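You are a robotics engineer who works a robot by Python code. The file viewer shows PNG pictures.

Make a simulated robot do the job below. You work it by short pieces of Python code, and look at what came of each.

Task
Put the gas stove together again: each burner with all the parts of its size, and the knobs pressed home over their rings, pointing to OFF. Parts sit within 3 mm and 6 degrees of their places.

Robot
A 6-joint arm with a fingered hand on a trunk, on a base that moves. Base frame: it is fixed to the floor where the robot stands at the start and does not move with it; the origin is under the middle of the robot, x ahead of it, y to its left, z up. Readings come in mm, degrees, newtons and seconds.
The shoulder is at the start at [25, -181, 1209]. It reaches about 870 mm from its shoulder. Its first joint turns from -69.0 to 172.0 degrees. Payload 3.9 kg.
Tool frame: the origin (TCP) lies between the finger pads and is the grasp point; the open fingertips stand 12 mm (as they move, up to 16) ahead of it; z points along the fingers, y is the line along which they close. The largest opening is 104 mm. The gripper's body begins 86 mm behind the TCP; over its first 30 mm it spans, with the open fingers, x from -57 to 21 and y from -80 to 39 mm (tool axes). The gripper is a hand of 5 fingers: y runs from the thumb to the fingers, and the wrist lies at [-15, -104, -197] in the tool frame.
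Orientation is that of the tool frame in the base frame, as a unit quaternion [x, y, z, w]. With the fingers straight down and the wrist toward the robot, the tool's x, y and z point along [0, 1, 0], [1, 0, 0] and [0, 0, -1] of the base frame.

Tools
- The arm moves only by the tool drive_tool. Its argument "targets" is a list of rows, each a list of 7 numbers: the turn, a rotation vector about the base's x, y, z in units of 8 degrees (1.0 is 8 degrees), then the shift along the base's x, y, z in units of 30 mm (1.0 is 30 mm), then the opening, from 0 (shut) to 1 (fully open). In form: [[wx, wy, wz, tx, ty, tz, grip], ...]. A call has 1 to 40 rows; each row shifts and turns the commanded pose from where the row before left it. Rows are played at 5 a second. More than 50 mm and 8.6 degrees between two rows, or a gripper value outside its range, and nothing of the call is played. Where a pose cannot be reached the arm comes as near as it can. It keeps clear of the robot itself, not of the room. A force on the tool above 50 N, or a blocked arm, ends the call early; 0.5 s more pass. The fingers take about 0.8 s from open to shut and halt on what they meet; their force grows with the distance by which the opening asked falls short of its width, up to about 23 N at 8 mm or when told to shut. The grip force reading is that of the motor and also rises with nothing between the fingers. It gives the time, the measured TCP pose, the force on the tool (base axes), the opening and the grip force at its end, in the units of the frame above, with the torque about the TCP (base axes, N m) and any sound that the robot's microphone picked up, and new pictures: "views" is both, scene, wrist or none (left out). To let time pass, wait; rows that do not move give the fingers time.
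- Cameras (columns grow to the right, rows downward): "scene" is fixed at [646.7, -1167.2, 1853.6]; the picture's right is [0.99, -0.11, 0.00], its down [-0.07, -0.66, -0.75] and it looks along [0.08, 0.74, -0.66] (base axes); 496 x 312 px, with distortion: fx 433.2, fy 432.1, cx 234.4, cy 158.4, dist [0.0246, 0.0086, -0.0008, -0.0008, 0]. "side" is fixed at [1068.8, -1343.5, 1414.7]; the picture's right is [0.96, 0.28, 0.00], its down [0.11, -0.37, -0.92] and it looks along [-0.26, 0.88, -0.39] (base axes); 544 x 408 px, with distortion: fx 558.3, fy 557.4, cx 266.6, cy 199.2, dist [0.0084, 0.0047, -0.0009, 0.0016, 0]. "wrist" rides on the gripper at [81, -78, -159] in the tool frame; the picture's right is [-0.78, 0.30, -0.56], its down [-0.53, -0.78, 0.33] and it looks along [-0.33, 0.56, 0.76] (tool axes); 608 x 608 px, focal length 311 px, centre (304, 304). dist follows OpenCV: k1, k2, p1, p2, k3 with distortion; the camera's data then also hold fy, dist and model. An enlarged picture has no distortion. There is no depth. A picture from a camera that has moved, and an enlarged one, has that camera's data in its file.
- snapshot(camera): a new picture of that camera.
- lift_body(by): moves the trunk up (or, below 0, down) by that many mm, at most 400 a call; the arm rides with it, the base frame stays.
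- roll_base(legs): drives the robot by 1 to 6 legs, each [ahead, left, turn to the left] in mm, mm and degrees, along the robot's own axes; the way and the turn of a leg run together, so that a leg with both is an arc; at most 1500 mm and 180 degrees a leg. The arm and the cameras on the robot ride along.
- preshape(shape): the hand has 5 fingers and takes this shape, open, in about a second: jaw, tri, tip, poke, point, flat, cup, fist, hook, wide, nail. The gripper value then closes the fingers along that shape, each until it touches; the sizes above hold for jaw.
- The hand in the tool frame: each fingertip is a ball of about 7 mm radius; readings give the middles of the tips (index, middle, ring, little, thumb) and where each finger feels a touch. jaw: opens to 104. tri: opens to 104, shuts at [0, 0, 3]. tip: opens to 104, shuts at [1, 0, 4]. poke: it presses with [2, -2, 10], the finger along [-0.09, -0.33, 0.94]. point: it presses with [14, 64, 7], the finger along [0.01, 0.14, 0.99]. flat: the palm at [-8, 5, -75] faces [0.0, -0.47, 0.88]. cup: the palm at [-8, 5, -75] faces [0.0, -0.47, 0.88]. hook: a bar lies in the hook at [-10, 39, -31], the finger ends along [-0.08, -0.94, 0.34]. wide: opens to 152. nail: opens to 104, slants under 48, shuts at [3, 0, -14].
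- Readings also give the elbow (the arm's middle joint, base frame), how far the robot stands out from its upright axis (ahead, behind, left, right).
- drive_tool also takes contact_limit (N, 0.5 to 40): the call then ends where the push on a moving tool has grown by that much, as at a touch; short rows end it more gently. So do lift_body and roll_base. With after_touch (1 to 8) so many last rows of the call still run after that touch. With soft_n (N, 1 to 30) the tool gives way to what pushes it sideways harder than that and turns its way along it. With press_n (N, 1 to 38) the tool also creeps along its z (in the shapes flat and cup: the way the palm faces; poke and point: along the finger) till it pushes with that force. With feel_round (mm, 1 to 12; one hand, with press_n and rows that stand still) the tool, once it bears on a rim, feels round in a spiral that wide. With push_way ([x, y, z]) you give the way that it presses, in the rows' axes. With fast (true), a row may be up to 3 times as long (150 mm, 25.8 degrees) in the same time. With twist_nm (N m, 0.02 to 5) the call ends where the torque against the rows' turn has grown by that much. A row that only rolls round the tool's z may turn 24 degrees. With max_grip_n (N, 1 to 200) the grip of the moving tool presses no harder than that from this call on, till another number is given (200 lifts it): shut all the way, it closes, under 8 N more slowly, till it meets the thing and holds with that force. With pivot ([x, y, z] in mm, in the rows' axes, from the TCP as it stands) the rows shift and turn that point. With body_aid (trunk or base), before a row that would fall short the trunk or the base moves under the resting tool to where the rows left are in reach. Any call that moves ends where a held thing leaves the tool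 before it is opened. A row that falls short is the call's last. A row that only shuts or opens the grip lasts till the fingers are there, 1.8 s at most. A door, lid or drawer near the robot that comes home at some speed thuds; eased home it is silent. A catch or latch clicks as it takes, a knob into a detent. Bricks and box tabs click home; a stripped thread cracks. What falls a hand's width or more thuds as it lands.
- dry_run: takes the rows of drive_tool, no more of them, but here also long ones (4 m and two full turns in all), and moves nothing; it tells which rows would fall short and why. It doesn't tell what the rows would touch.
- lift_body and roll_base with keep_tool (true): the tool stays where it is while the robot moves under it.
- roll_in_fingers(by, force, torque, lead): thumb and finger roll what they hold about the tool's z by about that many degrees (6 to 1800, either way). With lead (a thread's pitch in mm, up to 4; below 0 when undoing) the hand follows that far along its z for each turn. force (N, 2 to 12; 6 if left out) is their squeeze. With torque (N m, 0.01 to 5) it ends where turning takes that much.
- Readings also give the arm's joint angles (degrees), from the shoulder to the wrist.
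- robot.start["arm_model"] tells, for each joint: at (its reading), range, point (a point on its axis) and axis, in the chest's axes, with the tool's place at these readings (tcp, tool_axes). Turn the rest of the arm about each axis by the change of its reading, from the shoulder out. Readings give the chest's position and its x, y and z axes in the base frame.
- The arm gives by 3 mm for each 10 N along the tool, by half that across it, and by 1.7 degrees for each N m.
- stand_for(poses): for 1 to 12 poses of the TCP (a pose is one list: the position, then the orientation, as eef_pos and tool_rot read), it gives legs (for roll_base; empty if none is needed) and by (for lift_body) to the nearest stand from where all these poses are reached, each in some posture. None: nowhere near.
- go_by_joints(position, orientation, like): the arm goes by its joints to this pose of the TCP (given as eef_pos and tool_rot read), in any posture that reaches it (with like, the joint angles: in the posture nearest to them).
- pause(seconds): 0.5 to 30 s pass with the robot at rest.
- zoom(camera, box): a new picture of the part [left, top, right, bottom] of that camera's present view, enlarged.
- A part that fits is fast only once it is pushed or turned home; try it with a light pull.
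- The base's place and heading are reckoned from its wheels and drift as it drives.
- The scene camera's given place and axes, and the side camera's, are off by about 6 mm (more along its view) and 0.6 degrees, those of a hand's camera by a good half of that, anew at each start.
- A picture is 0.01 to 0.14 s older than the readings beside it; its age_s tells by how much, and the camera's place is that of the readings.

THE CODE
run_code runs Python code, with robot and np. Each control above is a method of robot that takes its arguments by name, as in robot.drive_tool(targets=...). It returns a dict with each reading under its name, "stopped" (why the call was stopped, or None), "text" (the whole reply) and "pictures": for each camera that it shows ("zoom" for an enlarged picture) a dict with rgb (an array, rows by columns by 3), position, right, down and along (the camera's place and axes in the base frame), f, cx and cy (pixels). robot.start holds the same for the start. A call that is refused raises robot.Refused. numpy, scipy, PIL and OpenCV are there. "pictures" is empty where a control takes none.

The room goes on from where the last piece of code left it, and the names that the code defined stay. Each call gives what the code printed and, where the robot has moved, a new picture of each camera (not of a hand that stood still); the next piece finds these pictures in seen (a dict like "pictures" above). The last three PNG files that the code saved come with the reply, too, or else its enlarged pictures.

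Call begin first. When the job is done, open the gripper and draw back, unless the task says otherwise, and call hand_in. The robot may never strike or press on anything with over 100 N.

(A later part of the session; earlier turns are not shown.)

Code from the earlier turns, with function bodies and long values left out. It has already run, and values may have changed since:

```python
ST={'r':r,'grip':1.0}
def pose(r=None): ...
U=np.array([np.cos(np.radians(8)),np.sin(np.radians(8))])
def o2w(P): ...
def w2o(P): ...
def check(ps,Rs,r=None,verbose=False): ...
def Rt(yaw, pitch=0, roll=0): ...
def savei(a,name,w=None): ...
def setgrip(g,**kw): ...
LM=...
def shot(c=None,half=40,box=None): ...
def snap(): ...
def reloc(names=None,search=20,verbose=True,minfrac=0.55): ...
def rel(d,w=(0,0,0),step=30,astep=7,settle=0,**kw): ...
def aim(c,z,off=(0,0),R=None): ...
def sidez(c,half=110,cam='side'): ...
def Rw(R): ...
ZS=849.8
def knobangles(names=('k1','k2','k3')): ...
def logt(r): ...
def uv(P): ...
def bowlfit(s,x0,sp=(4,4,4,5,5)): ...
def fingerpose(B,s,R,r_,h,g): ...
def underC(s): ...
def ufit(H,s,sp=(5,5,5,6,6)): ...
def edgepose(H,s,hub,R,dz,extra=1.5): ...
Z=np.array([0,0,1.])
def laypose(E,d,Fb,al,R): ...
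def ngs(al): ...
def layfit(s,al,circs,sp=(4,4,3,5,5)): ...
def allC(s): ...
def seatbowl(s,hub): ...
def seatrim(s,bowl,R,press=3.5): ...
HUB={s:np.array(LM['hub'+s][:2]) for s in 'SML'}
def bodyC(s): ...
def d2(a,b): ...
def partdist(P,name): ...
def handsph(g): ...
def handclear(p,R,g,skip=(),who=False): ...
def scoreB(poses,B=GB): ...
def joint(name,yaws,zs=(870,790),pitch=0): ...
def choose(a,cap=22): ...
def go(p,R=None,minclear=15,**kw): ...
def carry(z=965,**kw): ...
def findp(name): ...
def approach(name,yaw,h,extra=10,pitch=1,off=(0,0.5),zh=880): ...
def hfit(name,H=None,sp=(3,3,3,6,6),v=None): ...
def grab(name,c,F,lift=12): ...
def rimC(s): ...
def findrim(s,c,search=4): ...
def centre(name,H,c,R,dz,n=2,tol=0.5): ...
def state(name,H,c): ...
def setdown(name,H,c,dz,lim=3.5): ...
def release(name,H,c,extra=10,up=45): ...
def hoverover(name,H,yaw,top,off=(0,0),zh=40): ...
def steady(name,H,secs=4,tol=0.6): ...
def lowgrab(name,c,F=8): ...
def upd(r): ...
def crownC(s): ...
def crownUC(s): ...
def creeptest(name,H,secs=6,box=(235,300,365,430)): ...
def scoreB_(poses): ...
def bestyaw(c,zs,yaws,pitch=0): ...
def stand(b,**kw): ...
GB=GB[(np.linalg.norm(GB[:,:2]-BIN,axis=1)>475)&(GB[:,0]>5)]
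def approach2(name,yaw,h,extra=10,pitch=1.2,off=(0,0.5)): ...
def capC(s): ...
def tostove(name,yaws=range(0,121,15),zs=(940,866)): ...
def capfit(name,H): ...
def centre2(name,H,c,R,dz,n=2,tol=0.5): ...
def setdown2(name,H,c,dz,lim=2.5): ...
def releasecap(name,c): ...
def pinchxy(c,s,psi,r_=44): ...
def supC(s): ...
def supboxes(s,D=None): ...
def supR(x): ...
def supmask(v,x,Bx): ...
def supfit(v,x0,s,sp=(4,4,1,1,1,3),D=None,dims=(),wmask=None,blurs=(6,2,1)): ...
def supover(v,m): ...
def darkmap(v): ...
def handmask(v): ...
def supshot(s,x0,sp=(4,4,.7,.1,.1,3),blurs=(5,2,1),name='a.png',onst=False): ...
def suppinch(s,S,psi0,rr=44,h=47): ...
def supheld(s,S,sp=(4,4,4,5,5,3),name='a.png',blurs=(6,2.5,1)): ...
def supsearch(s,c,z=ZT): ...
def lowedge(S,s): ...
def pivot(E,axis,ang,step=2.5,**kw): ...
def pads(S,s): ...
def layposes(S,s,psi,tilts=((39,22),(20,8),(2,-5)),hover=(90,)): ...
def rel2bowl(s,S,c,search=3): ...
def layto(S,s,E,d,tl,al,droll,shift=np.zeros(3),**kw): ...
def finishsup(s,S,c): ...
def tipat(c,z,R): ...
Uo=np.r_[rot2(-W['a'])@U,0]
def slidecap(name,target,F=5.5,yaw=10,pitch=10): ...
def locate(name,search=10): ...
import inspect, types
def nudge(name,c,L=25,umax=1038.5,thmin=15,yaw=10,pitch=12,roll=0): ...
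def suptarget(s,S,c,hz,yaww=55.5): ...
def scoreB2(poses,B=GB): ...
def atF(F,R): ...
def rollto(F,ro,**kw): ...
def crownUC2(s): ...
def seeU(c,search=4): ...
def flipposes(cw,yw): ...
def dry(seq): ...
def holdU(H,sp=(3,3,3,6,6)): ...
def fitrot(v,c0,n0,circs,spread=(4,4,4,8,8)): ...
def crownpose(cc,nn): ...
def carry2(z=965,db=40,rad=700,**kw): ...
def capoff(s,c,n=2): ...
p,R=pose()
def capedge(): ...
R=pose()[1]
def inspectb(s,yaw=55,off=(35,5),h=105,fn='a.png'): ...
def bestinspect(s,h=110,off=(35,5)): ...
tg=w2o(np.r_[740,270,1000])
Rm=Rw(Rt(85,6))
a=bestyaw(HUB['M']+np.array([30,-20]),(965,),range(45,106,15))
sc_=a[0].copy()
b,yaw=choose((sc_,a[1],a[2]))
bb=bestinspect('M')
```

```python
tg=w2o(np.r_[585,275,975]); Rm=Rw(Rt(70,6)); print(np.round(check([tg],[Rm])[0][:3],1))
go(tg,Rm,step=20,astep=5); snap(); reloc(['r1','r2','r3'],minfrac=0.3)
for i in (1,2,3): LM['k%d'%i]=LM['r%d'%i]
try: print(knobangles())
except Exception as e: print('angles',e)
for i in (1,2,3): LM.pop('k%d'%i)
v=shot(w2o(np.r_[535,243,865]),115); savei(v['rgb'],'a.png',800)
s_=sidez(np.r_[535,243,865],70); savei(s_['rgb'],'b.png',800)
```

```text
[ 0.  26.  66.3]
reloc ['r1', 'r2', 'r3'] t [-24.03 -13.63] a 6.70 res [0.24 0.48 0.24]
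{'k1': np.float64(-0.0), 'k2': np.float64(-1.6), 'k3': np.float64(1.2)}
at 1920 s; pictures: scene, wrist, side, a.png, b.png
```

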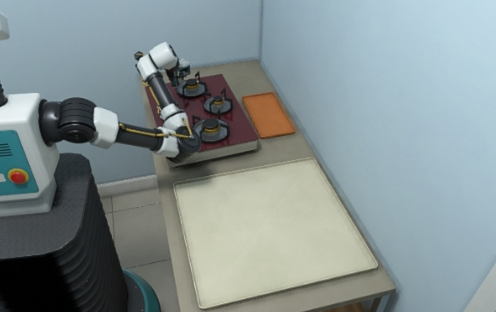

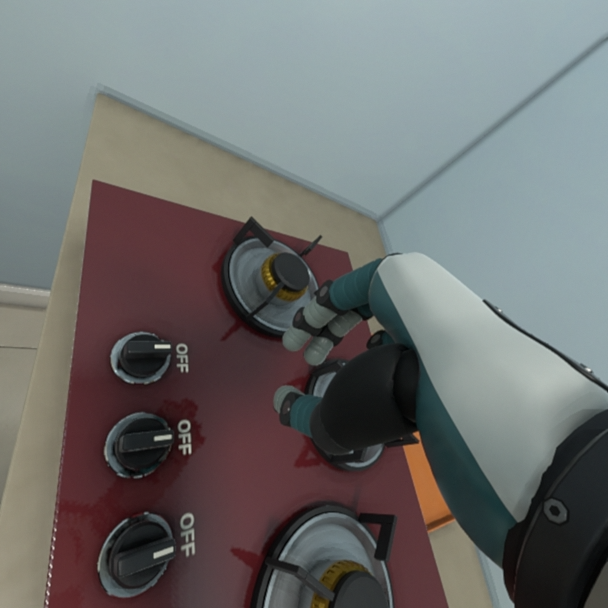

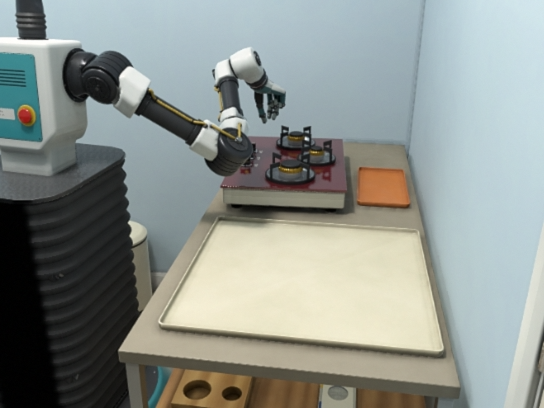

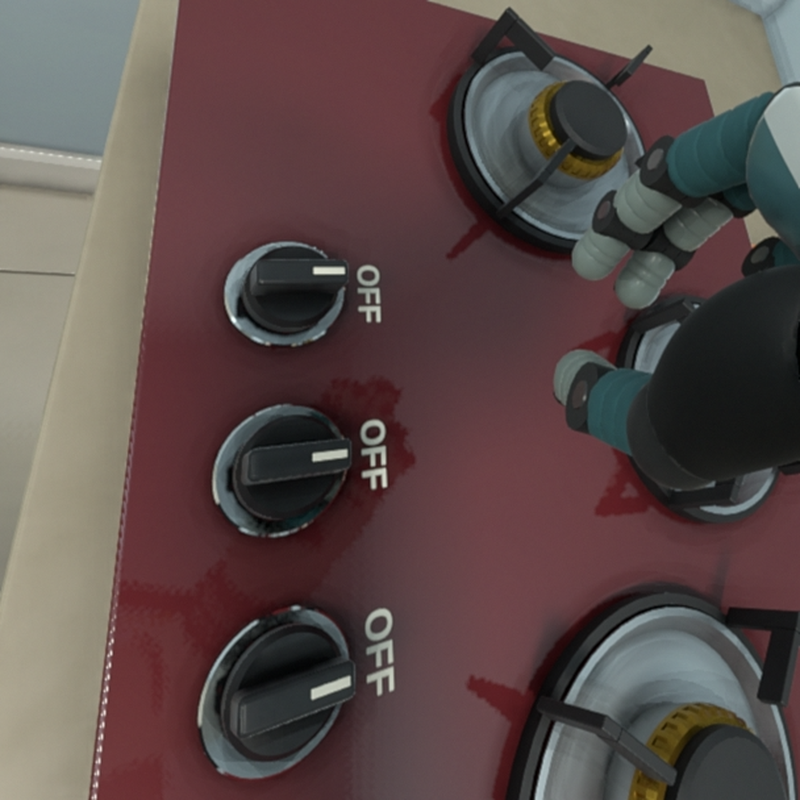

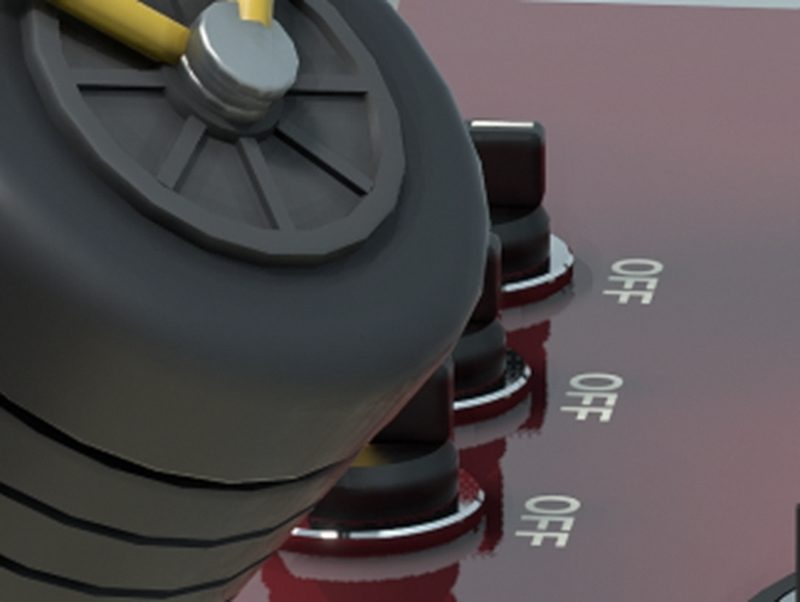

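```python
r=rel(Z*70,step=20); setgrip(1.0)
stand(np.array([0,-300,80.])); logt(ST['r']); print(o2w(pose()[0]))
r=upd(robot.pause(seconds=2))
a=robot.snapshot(camera='scene')['pictures']['scene']['rgb']; b=robot.snapshot(camera='side')['pictures']['side']['rgb']
s0=robot.start['pictures']; print(s0.keys())
savei(np.hstack([s0['scene']['rgb'],a]),'a.png',1400)
if 'side' in s0: savei(np.hstack([s0['side']['rgb'],b]),'b.png',1400)
s_=sidez(np.r_[640,250,870],210); savei(s_['rgb'],'c.png',1000)
```

```text
stand [  -4.  -302.4   79.9] u -46 sweep 99 99 None gap 96.7 gf 0.0
z 1044.0 F [-0.9, -0.2, -0.1] gap 96.7 gf 0.0 [[8.9, 59.1, 3.3], [-8.6, 58.8, 3.9], [-0.5, -58.7, 1.7]] touch [] None
[ 517.02  117.89 1044.  ]
dict_keys(['scene', 'wrist', 'side'])
at 1933 s; pictures: scene, wrist, side, a.png, b.png, c.png
```

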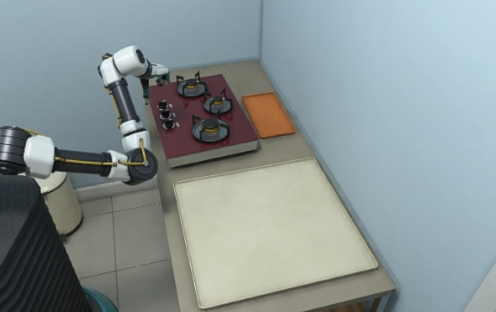

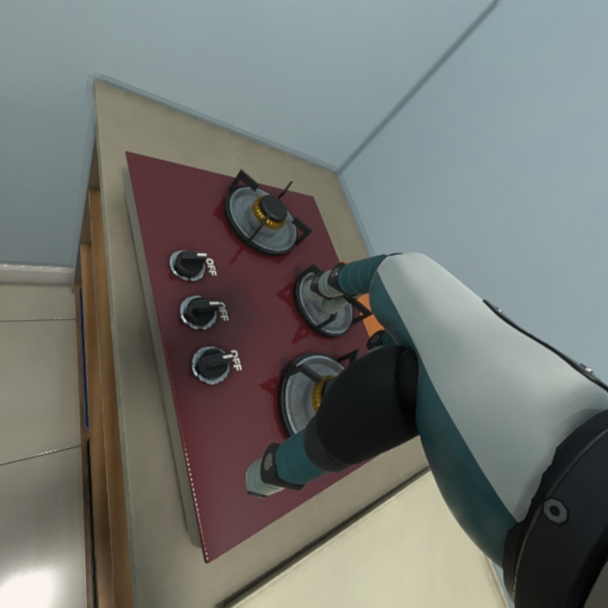

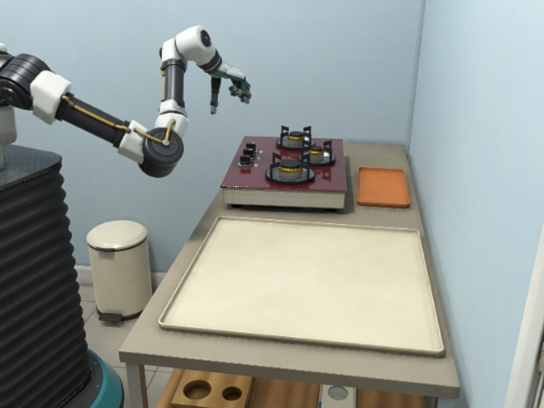

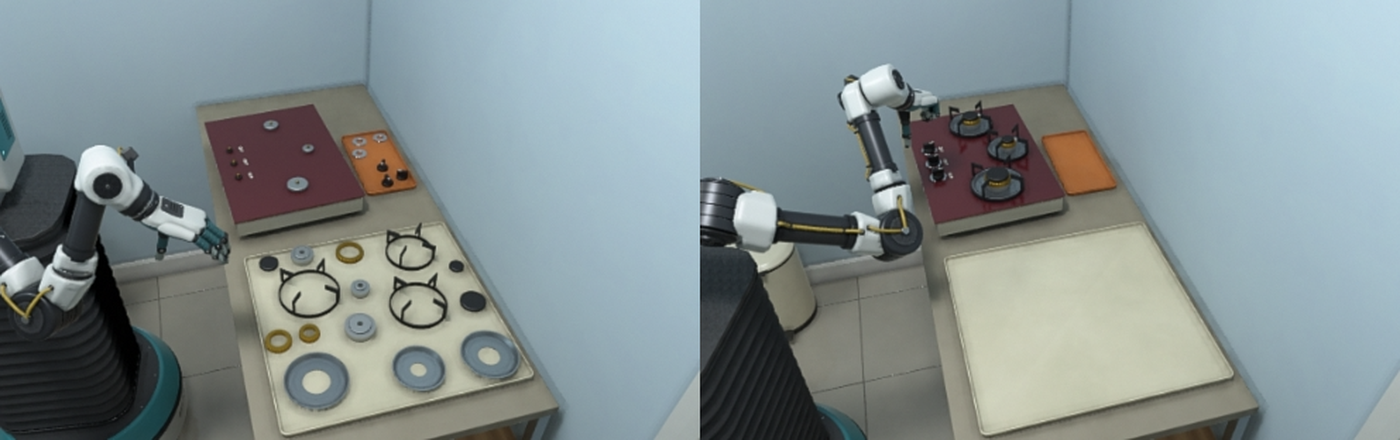

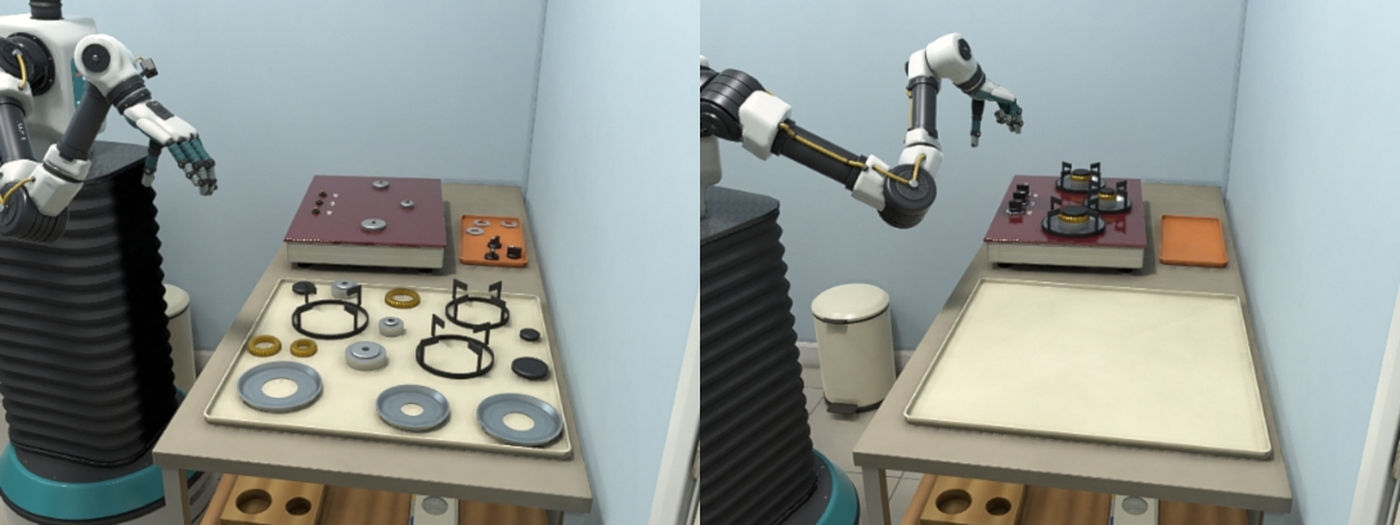

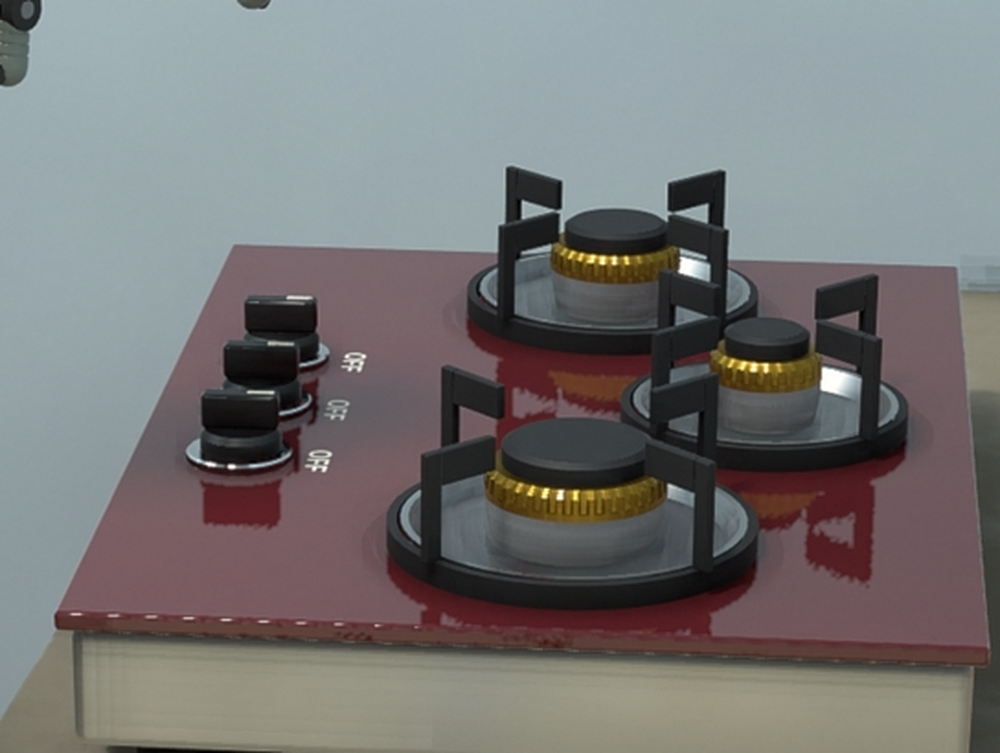

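```python
p,R=pose(); tg=p-Uo*110+Z*30; print(np.round(check([tg],[R])[0][:3],1)); r=go(tg,R,step=25); logt(r); print(o2w(pose()[0]))
```

```text
[ 84.3   0.  159.8]
Traceback (most recent call last):
  File "code304", line 1, in <module>
    p,R=pose(); tg=p-Uo*110+Z*30; print(np.round(check([tg],[R])[0][:3],1)); r=go(tg,R,step=25); logt(r); print(o2w(pose()[0]))
                                                                               ~~^^^^^^^^^^^^^^
  File "code149", line 8, in go
    if E_>2 or C<minclear or M<1: raise RuntimeError('path bad err %.1f margin %.0f clear %.0f %s'%(E_,M,C,np.round(q)))
                                  ^^^^^^^^^^^^^^^^^^^^^^^^^^^^^^^^^^^^^^^^^^^^^^^^^^^^^^^^^^^^^^^^^^^^^^^^^^^^^^^^^^^^^^
RuntimeError: path bad err 84.3 margin 0 clear 160 [  46.   24.    0.  130.   14. -115.   24.]
at 1933 s; pictures: none, as the robot has not moved
```

```python
stand(np.array([-100,-300,80.])); logt(ST['r']); print(o2w(pose()[0]))
```

```text
stand [-100.5 -301.9   79.9] u -142 sweep 131 131 None gap 96.7 gf 0.1
z 1044.9 F [-0.1, 0.0, -0.3] gap 96.7 gf 0.1 [[8.9, 59.1, 3.3], [-8.6, 58.8, 3.9], [-0.5, -58.7, 1.7]] touch [] None
[ 419.32  119.   1044.9 ]
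at 1937 s; pictures: scene, wrist, side
```

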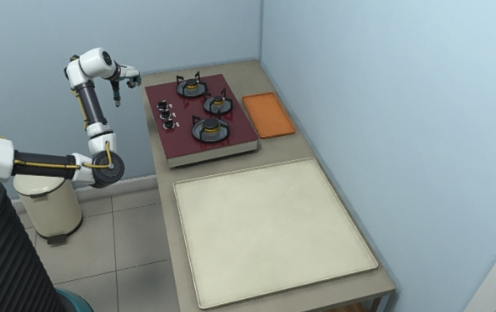

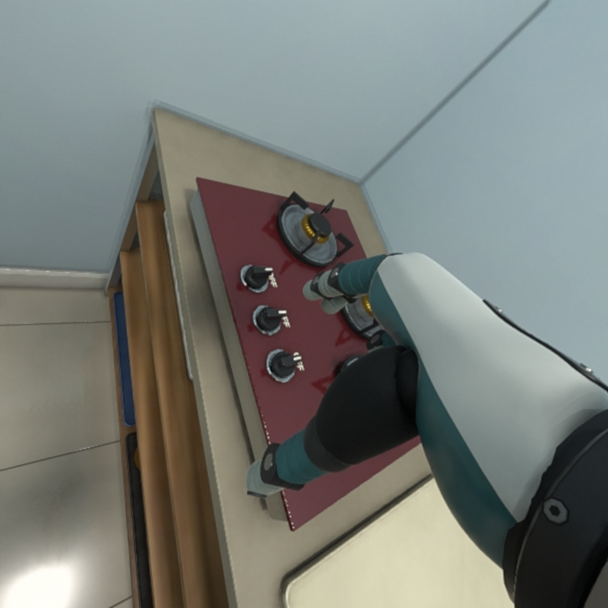

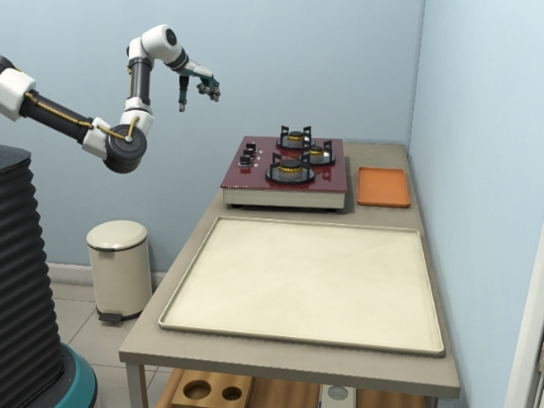

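Request:
hand_in()

```text
Handed in.
```

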